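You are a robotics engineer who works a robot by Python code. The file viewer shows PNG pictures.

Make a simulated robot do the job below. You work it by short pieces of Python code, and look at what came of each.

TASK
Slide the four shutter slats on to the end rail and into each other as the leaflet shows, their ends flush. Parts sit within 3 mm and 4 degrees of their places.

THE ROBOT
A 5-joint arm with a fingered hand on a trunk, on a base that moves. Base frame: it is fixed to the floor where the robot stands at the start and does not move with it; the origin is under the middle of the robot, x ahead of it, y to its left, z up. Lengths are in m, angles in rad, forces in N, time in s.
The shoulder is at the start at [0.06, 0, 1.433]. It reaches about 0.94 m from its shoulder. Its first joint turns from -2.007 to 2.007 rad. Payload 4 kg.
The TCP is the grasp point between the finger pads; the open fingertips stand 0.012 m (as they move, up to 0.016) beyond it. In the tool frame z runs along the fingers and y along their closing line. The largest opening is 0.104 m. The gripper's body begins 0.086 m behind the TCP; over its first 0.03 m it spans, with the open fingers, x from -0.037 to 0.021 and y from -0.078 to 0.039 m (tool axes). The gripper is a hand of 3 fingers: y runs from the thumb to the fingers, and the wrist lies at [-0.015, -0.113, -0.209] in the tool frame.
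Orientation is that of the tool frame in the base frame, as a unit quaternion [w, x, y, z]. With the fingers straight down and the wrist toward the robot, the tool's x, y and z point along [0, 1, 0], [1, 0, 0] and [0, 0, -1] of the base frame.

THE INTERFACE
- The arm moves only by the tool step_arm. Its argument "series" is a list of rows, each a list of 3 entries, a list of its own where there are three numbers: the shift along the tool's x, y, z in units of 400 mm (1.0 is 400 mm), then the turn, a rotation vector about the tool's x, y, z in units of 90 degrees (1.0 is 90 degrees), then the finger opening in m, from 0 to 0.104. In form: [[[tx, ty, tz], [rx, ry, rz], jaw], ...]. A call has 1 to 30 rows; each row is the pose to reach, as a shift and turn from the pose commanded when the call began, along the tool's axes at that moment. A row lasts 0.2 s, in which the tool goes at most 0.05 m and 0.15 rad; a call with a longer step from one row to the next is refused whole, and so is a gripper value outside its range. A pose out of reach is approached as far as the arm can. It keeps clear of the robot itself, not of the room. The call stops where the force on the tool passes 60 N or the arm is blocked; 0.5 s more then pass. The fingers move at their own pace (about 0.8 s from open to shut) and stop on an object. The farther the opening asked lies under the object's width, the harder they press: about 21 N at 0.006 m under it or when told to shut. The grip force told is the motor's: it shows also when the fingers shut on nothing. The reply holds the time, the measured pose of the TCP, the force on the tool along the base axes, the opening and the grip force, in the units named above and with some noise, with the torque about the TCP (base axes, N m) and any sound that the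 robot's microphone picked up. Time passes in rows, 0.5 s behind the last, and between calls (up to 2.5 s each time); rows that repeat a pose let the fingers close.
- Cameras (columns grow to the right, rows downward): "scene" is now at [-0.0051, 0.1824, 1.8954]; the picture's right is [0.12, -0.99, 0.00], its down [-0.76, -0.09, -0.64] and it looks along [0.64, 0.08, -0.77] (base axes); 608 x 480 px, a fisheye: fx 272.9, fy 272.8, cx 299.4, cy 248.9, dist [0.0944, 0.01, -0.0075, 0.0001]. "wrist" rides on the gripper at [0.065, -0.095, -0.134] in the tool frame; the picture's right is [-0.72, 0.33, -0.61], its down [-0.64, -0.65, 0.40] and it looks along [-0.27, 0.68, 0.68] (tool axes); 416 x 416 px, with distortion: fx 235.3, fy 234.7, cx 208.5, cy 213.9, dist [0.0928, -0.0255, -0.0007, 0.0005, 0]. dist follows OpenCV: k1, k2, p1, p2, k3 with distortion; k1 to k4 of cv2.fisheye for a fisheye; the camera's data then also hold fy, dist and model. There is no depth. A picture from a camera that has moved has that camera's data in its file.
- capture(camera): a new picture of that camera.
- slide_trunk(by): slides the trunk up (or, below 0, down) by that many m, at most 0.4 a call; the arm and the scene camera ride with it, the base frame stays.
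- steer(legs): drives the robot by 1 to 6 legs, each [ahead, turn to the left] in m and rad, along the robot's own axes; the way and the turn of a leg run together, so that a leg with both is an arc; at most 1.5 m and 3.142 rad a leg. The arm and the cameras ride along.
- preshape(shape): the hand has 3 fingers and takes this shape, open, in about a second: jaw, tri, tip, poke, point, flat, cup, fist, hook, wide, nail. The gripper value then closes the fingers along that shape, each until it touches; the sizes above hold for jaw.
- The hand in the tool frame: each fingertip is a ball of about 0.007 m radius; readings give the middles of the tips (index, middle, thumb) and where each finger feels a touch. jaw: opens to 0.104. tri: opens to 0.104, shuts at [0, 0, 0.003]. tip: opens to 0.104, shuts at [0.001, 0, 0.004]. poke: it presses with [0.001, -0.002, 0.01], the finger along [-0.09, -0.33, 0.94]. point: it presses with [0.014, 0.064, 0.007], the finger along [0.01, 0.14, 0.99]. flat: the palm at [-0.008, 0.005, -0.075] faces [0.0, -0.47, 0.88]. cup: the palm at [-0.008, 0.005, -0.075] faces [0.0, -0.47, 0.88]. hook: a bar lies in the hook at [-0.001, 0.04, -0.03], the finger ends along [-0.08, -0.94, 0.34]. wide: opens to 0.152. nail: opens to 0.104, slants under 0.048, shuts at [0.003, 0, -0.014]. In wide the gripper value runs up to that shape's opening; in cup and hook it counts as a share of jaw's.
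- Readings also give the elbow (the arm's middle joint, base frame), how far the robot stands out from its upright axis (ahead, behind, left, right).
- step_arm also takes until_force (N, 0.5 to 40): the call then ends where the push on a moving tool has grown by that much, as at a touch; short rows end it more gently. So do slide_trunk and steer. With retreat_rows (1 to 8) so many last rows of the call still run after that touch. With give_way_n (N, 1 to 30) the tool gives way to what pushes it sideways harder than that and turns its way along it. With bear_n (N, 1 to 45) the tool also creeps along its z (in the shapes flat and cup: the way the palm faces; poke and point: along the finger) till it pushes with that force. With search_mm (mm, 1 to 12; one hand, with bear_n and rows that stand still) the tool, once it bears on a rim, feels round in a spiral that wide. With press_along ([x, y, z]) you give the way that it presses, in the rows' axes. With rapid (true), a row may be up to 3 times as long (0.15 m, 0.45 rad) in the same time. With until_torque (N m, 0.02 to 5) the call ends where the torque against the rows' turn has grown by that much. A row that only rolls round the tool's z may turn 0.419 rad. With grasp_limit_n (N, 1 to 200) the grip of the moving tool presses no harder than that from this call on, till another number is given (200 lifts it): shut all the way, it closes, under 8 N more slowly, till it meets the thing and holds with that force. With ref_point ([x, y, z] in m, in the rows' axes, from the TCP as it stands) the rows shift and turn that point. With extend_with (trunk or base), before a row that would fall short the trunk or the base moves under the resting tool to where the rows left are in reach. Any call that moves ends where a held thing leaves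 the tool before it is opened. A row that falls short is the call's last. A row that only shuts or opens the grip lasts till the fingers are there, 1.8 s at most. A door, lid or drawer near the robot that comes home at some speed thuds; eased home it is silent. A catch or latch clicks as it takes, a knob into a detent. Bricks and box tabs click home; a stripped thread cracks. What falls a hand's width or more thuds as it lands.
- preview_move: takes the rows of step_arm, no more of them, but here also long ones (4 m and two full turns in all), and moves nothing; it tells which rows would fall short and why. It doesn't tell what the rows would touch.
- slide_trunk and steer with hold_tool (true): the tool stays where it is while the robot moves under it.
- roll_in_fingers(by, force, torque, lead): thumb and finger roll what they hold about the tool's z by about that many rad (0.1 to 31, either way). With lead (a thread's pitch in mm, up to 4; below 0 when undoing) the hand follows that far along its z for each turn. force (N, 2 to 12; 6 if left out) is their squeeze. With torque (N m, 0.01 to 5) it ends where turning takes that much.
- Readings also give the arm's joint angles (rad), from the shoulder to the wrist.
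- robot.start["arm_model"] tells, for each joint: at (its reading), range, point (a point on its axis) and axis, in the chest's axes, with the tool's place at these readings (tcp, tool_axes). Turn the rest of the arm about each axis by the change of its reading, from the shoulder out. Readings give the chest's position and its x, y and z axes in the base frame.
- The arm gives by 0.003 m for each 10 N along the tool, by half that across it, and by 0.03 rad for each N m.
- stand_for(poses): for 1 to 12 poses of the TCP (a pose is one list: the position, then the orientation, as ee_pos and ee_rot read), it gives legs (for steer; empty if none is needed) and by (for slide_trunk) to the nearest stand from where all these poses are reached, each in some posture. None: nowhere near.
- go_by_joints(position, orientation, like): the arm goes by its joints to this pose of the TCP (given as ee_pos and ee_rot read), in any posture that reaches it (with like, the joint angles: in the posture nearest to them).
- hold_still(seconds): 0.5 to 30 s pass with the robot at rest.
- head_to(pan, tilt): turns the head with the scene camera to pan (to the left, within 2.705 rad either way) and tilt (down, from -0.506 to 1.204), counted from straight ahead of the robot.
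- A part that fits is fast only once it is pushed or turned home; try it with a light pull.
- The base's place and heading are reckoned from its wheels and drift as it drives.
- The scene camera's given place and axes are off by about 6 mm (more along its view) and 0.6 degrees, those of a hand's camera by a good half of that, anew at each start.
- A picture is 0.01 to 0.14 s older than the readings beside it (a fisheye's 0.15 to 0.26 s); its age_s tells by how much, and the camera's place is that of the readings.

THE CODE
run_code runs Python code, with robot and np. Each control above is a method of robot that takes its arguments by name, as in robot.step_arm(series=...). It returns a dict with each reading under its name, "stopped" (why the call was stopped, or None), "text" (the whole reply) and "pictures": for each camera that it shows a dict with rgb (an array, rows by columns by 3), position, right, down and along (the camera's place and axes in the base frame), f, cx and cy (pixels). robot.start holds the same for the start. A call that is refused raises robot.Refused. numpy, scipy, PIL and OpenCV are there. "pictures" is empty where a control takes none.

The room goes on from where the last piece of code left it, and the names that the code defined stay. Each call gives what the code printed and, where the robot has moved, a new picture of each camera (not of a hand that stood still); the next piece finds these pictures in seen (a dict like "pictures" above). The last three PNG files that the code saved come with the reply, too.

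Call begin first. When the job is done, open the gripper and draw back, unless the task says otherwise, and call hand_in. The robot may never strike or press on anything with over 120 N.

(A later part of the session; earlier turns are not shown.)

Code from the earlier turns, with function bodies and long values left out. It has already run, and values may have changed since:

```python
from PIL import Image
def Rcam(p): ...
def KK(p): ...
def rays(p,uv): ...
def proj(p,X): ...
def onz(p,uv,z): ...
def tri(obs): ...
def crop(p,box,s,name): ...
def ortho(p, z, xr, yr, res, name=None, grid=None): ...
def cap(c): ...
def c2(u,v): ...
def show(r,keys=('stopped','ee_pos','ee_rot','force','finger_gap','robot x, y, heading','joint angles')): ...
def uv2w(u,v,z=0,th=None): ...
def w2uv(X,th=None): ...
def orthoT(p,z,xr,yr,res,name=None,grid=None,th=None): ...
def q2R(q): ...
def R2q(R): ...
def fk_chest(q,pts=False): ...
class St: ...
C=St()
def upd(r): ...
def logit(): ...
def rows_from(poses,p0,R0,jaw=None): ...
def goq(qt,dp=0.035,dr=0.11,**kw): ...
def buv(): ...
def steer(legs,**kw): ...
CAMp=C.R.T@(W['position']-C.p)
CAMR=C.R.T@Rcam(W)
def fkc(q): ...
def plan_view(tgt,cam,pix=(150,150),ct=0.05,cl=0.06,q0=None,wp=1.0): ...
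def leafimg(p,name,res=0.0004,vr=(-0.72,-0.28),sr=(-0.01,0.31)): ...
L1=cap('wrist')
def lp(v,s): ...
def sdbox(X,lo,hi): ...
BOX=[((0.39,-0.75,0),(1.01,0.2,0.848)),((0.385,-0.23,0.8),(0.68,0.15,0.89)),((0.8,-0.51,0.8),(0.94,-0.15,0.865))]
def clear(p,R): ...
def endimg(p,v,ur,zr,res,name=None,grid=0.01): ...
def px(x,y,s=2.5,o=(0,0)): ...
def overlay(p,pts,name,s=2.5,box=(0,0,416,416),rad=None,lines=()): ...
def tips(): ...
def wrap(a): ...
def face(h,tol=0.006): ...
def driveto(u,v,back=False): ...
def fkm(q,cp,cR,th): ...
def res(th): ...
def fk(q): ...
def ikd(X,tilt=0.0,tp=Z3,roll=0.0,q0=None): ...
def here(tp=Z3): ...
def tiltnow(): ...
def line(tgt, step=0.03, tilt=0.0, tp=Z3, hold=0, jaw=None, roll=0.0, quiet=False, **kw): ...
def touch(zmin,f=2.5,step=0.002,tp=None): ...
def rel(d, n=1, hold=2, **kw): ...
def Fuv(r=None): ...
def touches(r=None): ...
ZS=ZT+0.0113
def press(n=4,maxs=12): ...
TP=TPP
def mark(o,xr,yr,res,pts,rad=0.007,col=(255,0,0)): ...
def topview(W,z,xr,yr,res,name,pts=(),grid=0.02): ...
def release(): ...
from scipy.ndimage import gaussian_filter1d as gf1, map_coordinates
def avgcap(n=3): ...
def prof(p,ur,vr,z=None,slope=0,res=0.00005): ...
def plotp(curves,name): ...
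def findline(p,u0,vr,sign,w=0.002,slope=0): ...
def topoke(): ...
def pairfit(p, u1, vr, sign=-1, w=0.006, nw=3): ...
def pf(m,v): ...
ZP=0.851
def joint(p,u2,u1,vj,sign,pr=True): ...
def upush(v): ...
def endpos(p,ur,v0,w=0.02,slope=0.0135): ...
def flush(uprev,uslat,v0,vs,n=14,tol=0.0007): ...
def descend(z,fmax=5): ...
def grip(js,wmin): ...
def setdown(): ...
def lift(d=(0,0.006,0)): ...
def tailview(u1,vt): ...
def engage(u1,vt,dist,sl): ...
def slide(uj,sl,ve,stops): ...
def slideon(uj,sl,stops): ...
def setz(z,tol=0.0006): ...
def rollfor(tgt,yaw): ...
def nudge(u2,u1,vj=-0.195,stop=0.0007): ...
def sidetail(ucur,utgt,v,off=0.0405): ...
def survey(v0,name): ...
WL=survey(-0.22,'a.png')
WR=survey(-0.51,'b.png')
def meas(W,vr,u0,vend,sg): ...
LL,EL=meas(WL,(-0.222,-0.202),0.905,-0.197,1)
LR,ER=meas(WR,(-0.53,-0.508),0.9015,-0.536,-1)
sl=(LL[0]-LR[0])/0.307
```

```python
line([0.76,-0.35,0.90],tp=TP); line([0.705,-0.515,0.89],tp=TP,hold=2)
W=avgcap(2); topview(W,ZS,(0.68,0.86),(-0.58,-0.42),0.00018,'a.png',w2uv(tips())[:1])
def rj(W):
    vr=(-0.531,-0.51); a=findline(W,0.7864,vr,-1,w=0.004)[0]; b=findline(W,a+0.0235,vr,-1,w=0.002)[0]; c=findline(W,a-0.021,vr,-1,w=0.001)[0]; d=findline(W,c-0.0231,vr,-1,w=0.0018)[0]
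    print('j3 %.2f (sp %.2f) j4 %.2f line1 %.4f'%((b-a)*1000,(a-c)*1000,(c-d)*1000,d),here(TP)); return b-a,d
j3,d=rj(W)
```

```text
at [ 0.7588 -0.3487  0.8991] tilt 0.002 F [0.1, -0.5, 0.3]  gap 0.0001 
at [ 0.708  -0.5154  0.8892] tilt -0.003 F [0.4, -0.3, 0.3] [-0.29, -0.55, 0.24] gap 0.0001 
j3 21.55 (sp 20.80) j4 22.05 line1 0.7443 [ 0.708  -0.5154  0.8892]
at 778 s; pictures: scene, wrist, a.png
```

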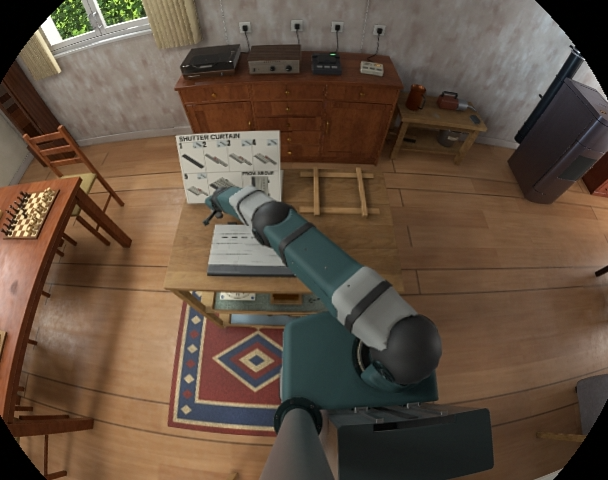

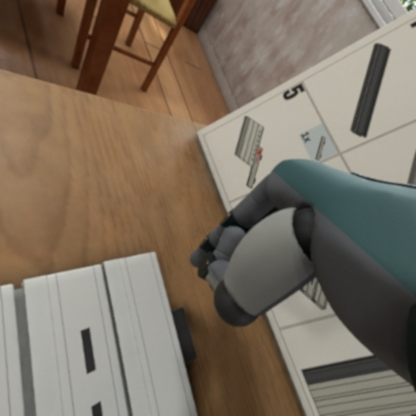

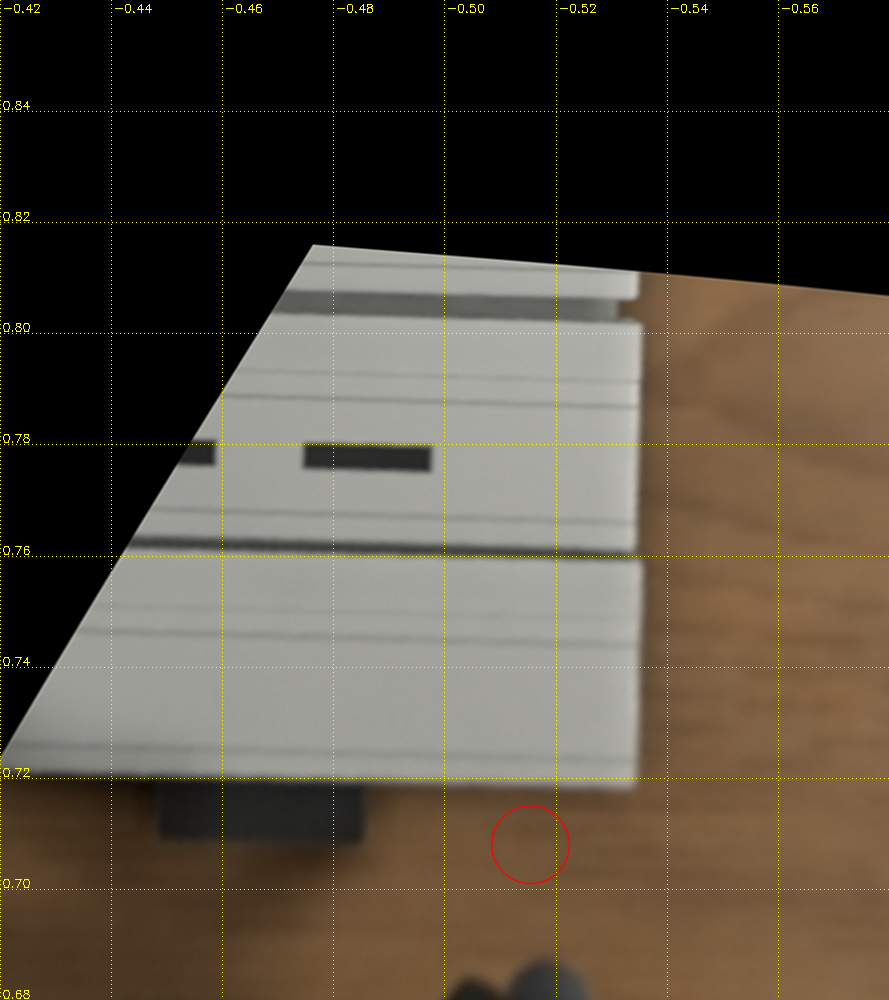

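```python
for ro in (-0.6,-0.3,0,0.3):
    try:
        p,R=fk(ikd(uv2w(0.71,-0.515,ZP),0,TP,ro)); pp=dict(W); pp['position']=p+R@CAMp; M=R@CAMR; pp['right'],pp['down'],pp['along']=M.T
        print(ro,proj(pp,uv2w([0.813,0.813,0.744],[-0.53,-0.51,-0.52],ZS)).round().tolist(),w2uv(R[:,2]),[x.min().round(3) for x in clear(p,R)])
    except Exception as e: print(ro,e)
```

```text
-0.6 [[69.0, 155.0], [47.0, 193.0], [169.0, 236.0]] [-0.291   0.1928 -0.9371] [np.float64(-0.016), np.float64(0.04)]
-0.3 [[26.0, 211.0], [16.0, 258.0], [161.0, 249.0]] [-0.1334  0.1178 -0.984 ] [np.float64(-0.017), np.float64(0.031)]
0 [[5.0, 280.0], [11.0, 329.0], [156.0, 264.0]] [ 0.0008 -0.0009 -1.    ] [np.float64(-0.017), np.float64(0.022)]
0.3 [[11.0, 348.0], [32.0, 392.0], [157.0, 279.0]] [ 0.0984 -0.1511 -0.9836] [np.float64(-0.017), np.float64(0.016)]
at 778 s; pictures: none, as the robot has not moved
```

```python
line([0.705,-0.515,0.88],tp=TP,roll=-0.3); line([0.705,-0.515,ZP],tp=TP,roll=-0.3,step=0.008,hold=2)
W=avgcap(2); j3,d=rj(W)
line([d-0.0345,-0.515,ZP],tp=TP,roll=-0.3,step=0.002,hold=2)
for i in range(16):
    W=avgcap(2); j3,d=rj(W)
    if j3<0.0235: break
    rel([0.0005,0,0],hold=1)
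topview(W,ZS,(0.68,0.86),(-0.58,-0.42),0.00018,'a.png',w2uv(tips())[:1])
lift((-0.005,0,0)); line([0.76,-0.45,0.95],tp=TP)
```

```text
at [ 0.7027 -0.5153  0.8819] tilt 0.002 F [0.0, -0.3, 0.9]  gap 0.0001 
at [ 0.7043 -0.5149  0.8513] tilt 0.001 F [-1.0, 0.7, -0.5] [0.54, -0.04, 0.03] gap 0.0001 
j3 24.35 (sp 20.80) j4 22.10 line1 0.7436 [ 0.7043 -0.5149  0.8513]
at [ 0.711  -0.5136  0.8505] tilt -0.005 F [-0.7, 0.1, 0.6] [-0.13, -0.07, 0.14] gap 0.0001 
j3 24.15 (sp 20.65) j4 21.90 line1 0.7437 [ 0.711  -0.5136  0.8505]
j3 24.20 (sp 20.65) j4 21.90 line1 0.7437 [ 0.711  -0.5136  0.8505]
j3 24.20 (sp 20.65) j4 21.90 line1 0.7437 [ 0.711  -0.5136  0.8505]
j3 24.55 (sp 20.95) j4 22.30 line1 0.7431 [ 0.7112 -0.5156  0.8495]
j3 24.55 (sp 21.00) j4 22.30 line1 0.7430 [ 0.7111 -0.5156  0.8497]
j3 24.20 (sp 20.70) j4 21.90 line1 0.7442 [ 0.7117 -0.5151  0.8495]
j3 23.65 (sp 20.75) j4 21.95 line1 0.7449 [ 0.7138 -0.5152  0.8508]
j3 23.00 (sp 20.85) j4 21.95 line1 0.7444 [ 0.7129 -0.5146  0.8493]
at [ 0.7584 -0.4521  0.9494] tilt -0.003 F [-0.1, -0.4, -0.4]  gap 0.0001
at 789 s; pictures: scene, wrist, a.png
```

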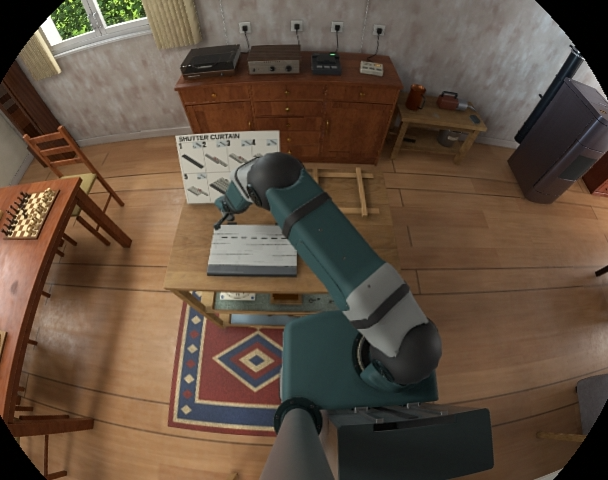

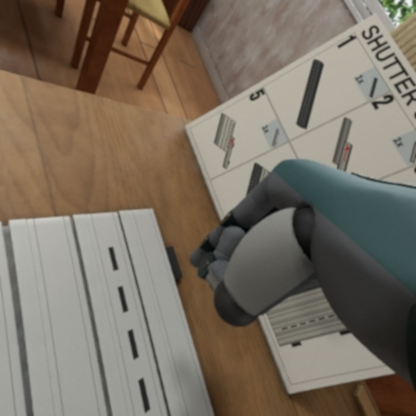

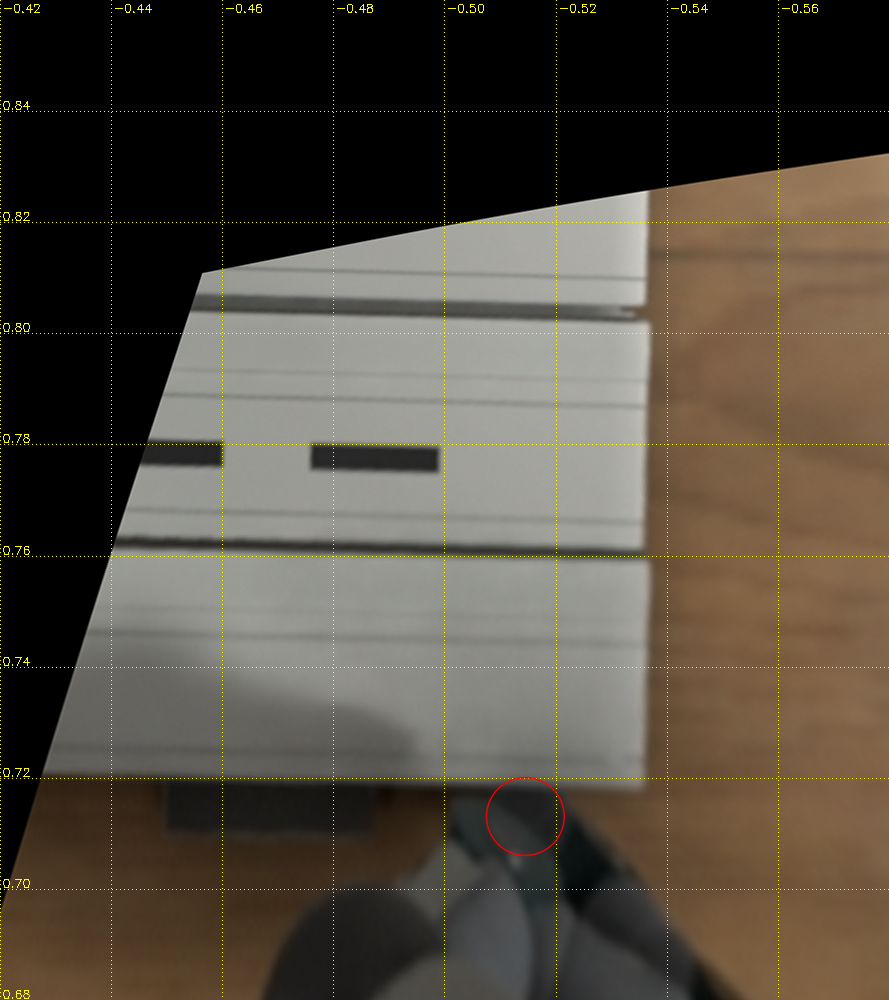

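```python
line([0.80,-0.25,0.98],tp=TP)
WL=survey(-0.22,'t1.png'); WR=survey(-0.51,'t2.png')
LL,EL=meas(WL,(-0.222,-0.202),0.905,-0.197,1); LR,ER=meas(WR,(-0.53,-0.508),0.9015,-0.536,-1)
sl=(LL[0]-LR[0])/0.307; print('end offsets L',((EL[:,1]-EL[0,1]+sl*(EL[:,0]-EL[0,0]))*1000).round(2),'R',((ER[:,1]-ER[0,1]+sl*(ER[:,0]-ER[0,0]))*1000).round(2))
for L in (LL,LR): print('across, from the rail',((L[0]-L[1::2]-0.02335-0.04435*np.arange(4))*1000).round(2))
Image.fromarray(np.hstack([np.array(Image.open('t1.png')),np.array(Image.open('t2.png'))])).save('a.png')
goq(ikd(uv2w(0.82,-0.35,1.0),q0=np.array([-0.6,1.0,1.6,-0.2,0])))
line([0.85,0.15,1.08])
upd(robot.preshape(shape='jaw')); C.jaw=0.104; r=rel([0,0,0],hold=6); print(r['finger_gap'],here())
S=cap('scene'); orthoT(S,ZS,(0.35,1.05),(-0.75,0.25),0.001,'b.png',0.1)
```

```text
at [ 0.8007 -0.2492  0.9808] tilt 0.005 F [0.9, -0.2, -0.1]  gap 0.0001 
q [-0.4742  1.0945  1.5277  0.3577 -1.3216] cam [ 0.8544 -0.2168  1.0948] pix [119. 201.] dist 0.244 pathclear 0.04
q [-0.7682  1.7043  0.2252  1.0585 -0.3754] cam [ 0.8519 -0.5023  1.097 ] pix [130. 215.] dist 0.246 pathclear 0.029
lines [0.9046 0.8825 0.8615 0.8392 0.8183 0.7946 0.7736 0.7504 0.7295]
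 in-slat [21.   20.95 21.   20.95]  joints [22.15 22.25 23.7  23.15]
 ends [-0.1997 -0.1991 -0.1983 -0.1978 -0.1977]
lines [0.9037 0.8793 0.8583 0.8339 0.8129 0.7897 0.7688 0.7466 0.7254]
 in-slat [20.95 20.95 20.9  21.25]  joints [24.45 24.45 23.2  22.2 ]
 ends [-0.5377 -0.5373 -0.5367 -0.5362 -0.5363]
end offsets L [0.   0.5  1.12 1.54 1.51] R [0.   0.24 0.76 1.08 0.9 ]
across, from the rail [-1.2 -2.3 -2.  -2.2]
across, from the rail [1.1  2.15 1.95 0.7 ]
at [0.8532 0.1523 1.0819] tilt 0.001 F [-0.6, 0.2, 0.2]  gap 0.0001 
0.0987 [0.8533 0.1521 1.0819]
at 809 s; pictures: scene, wrist, t2.png, a.png, b.png
```

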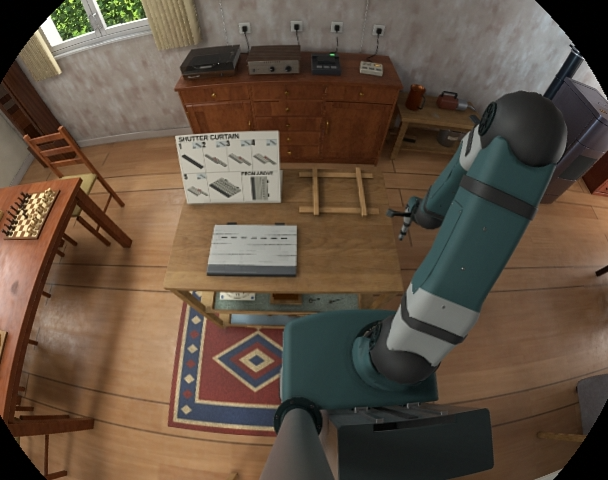

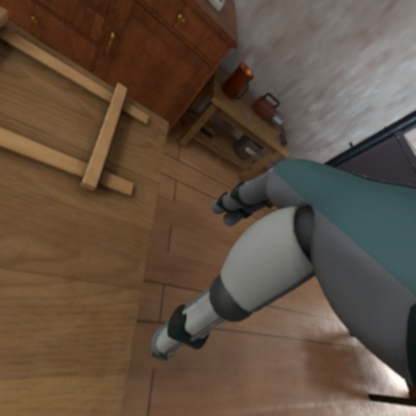

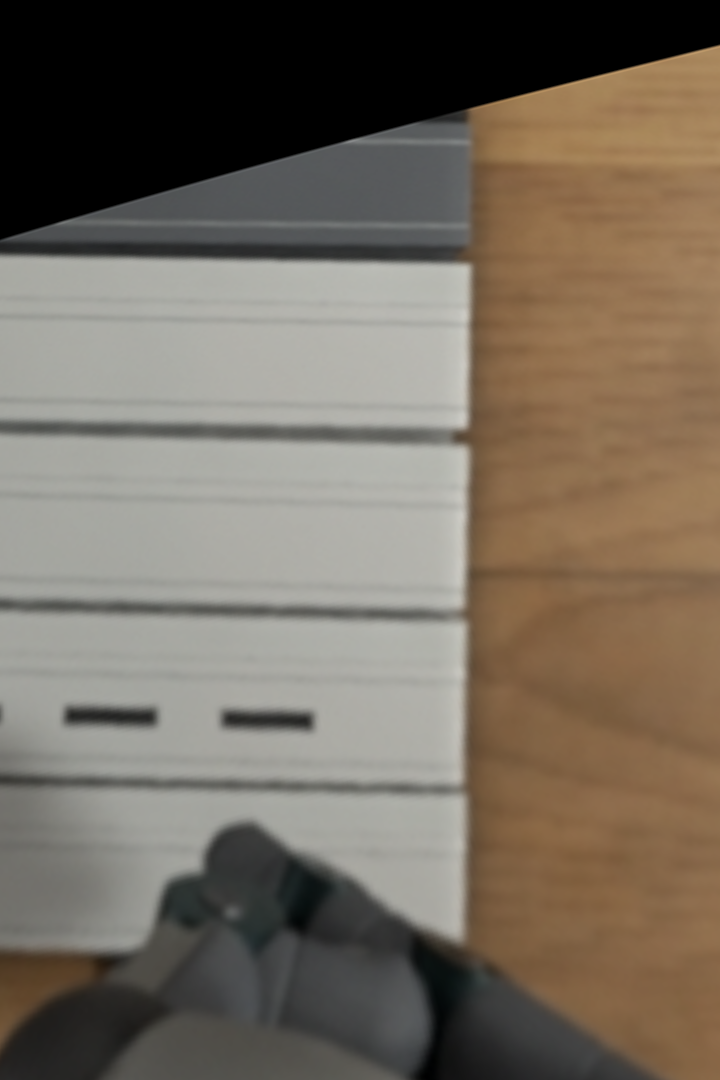

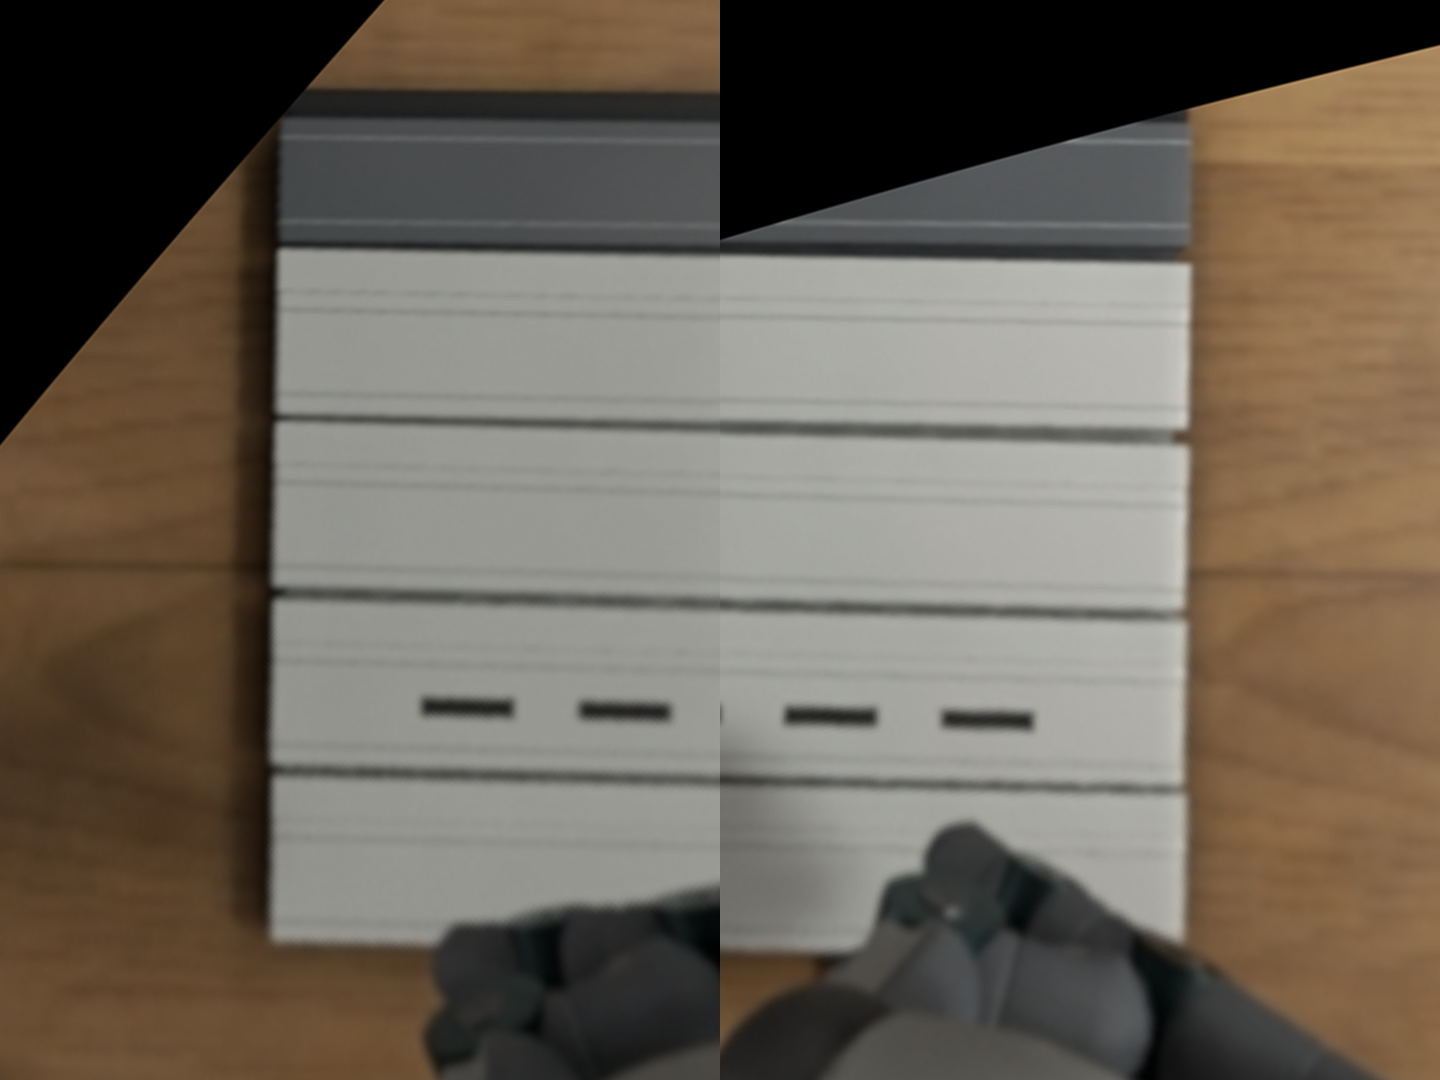

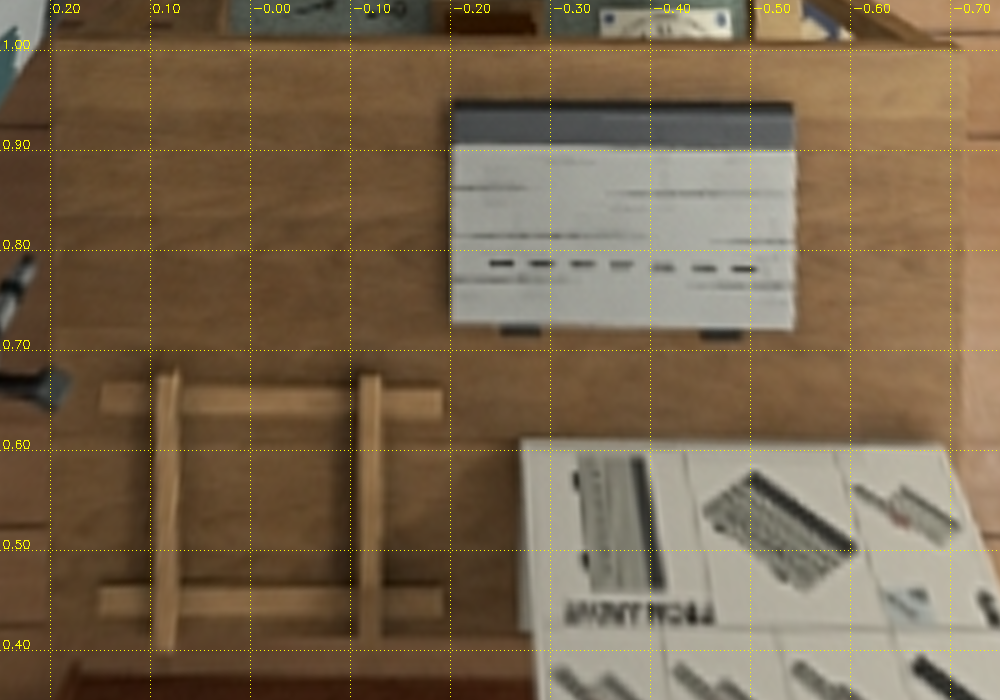

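Request:
hand_in()

```text
Handed in.
```

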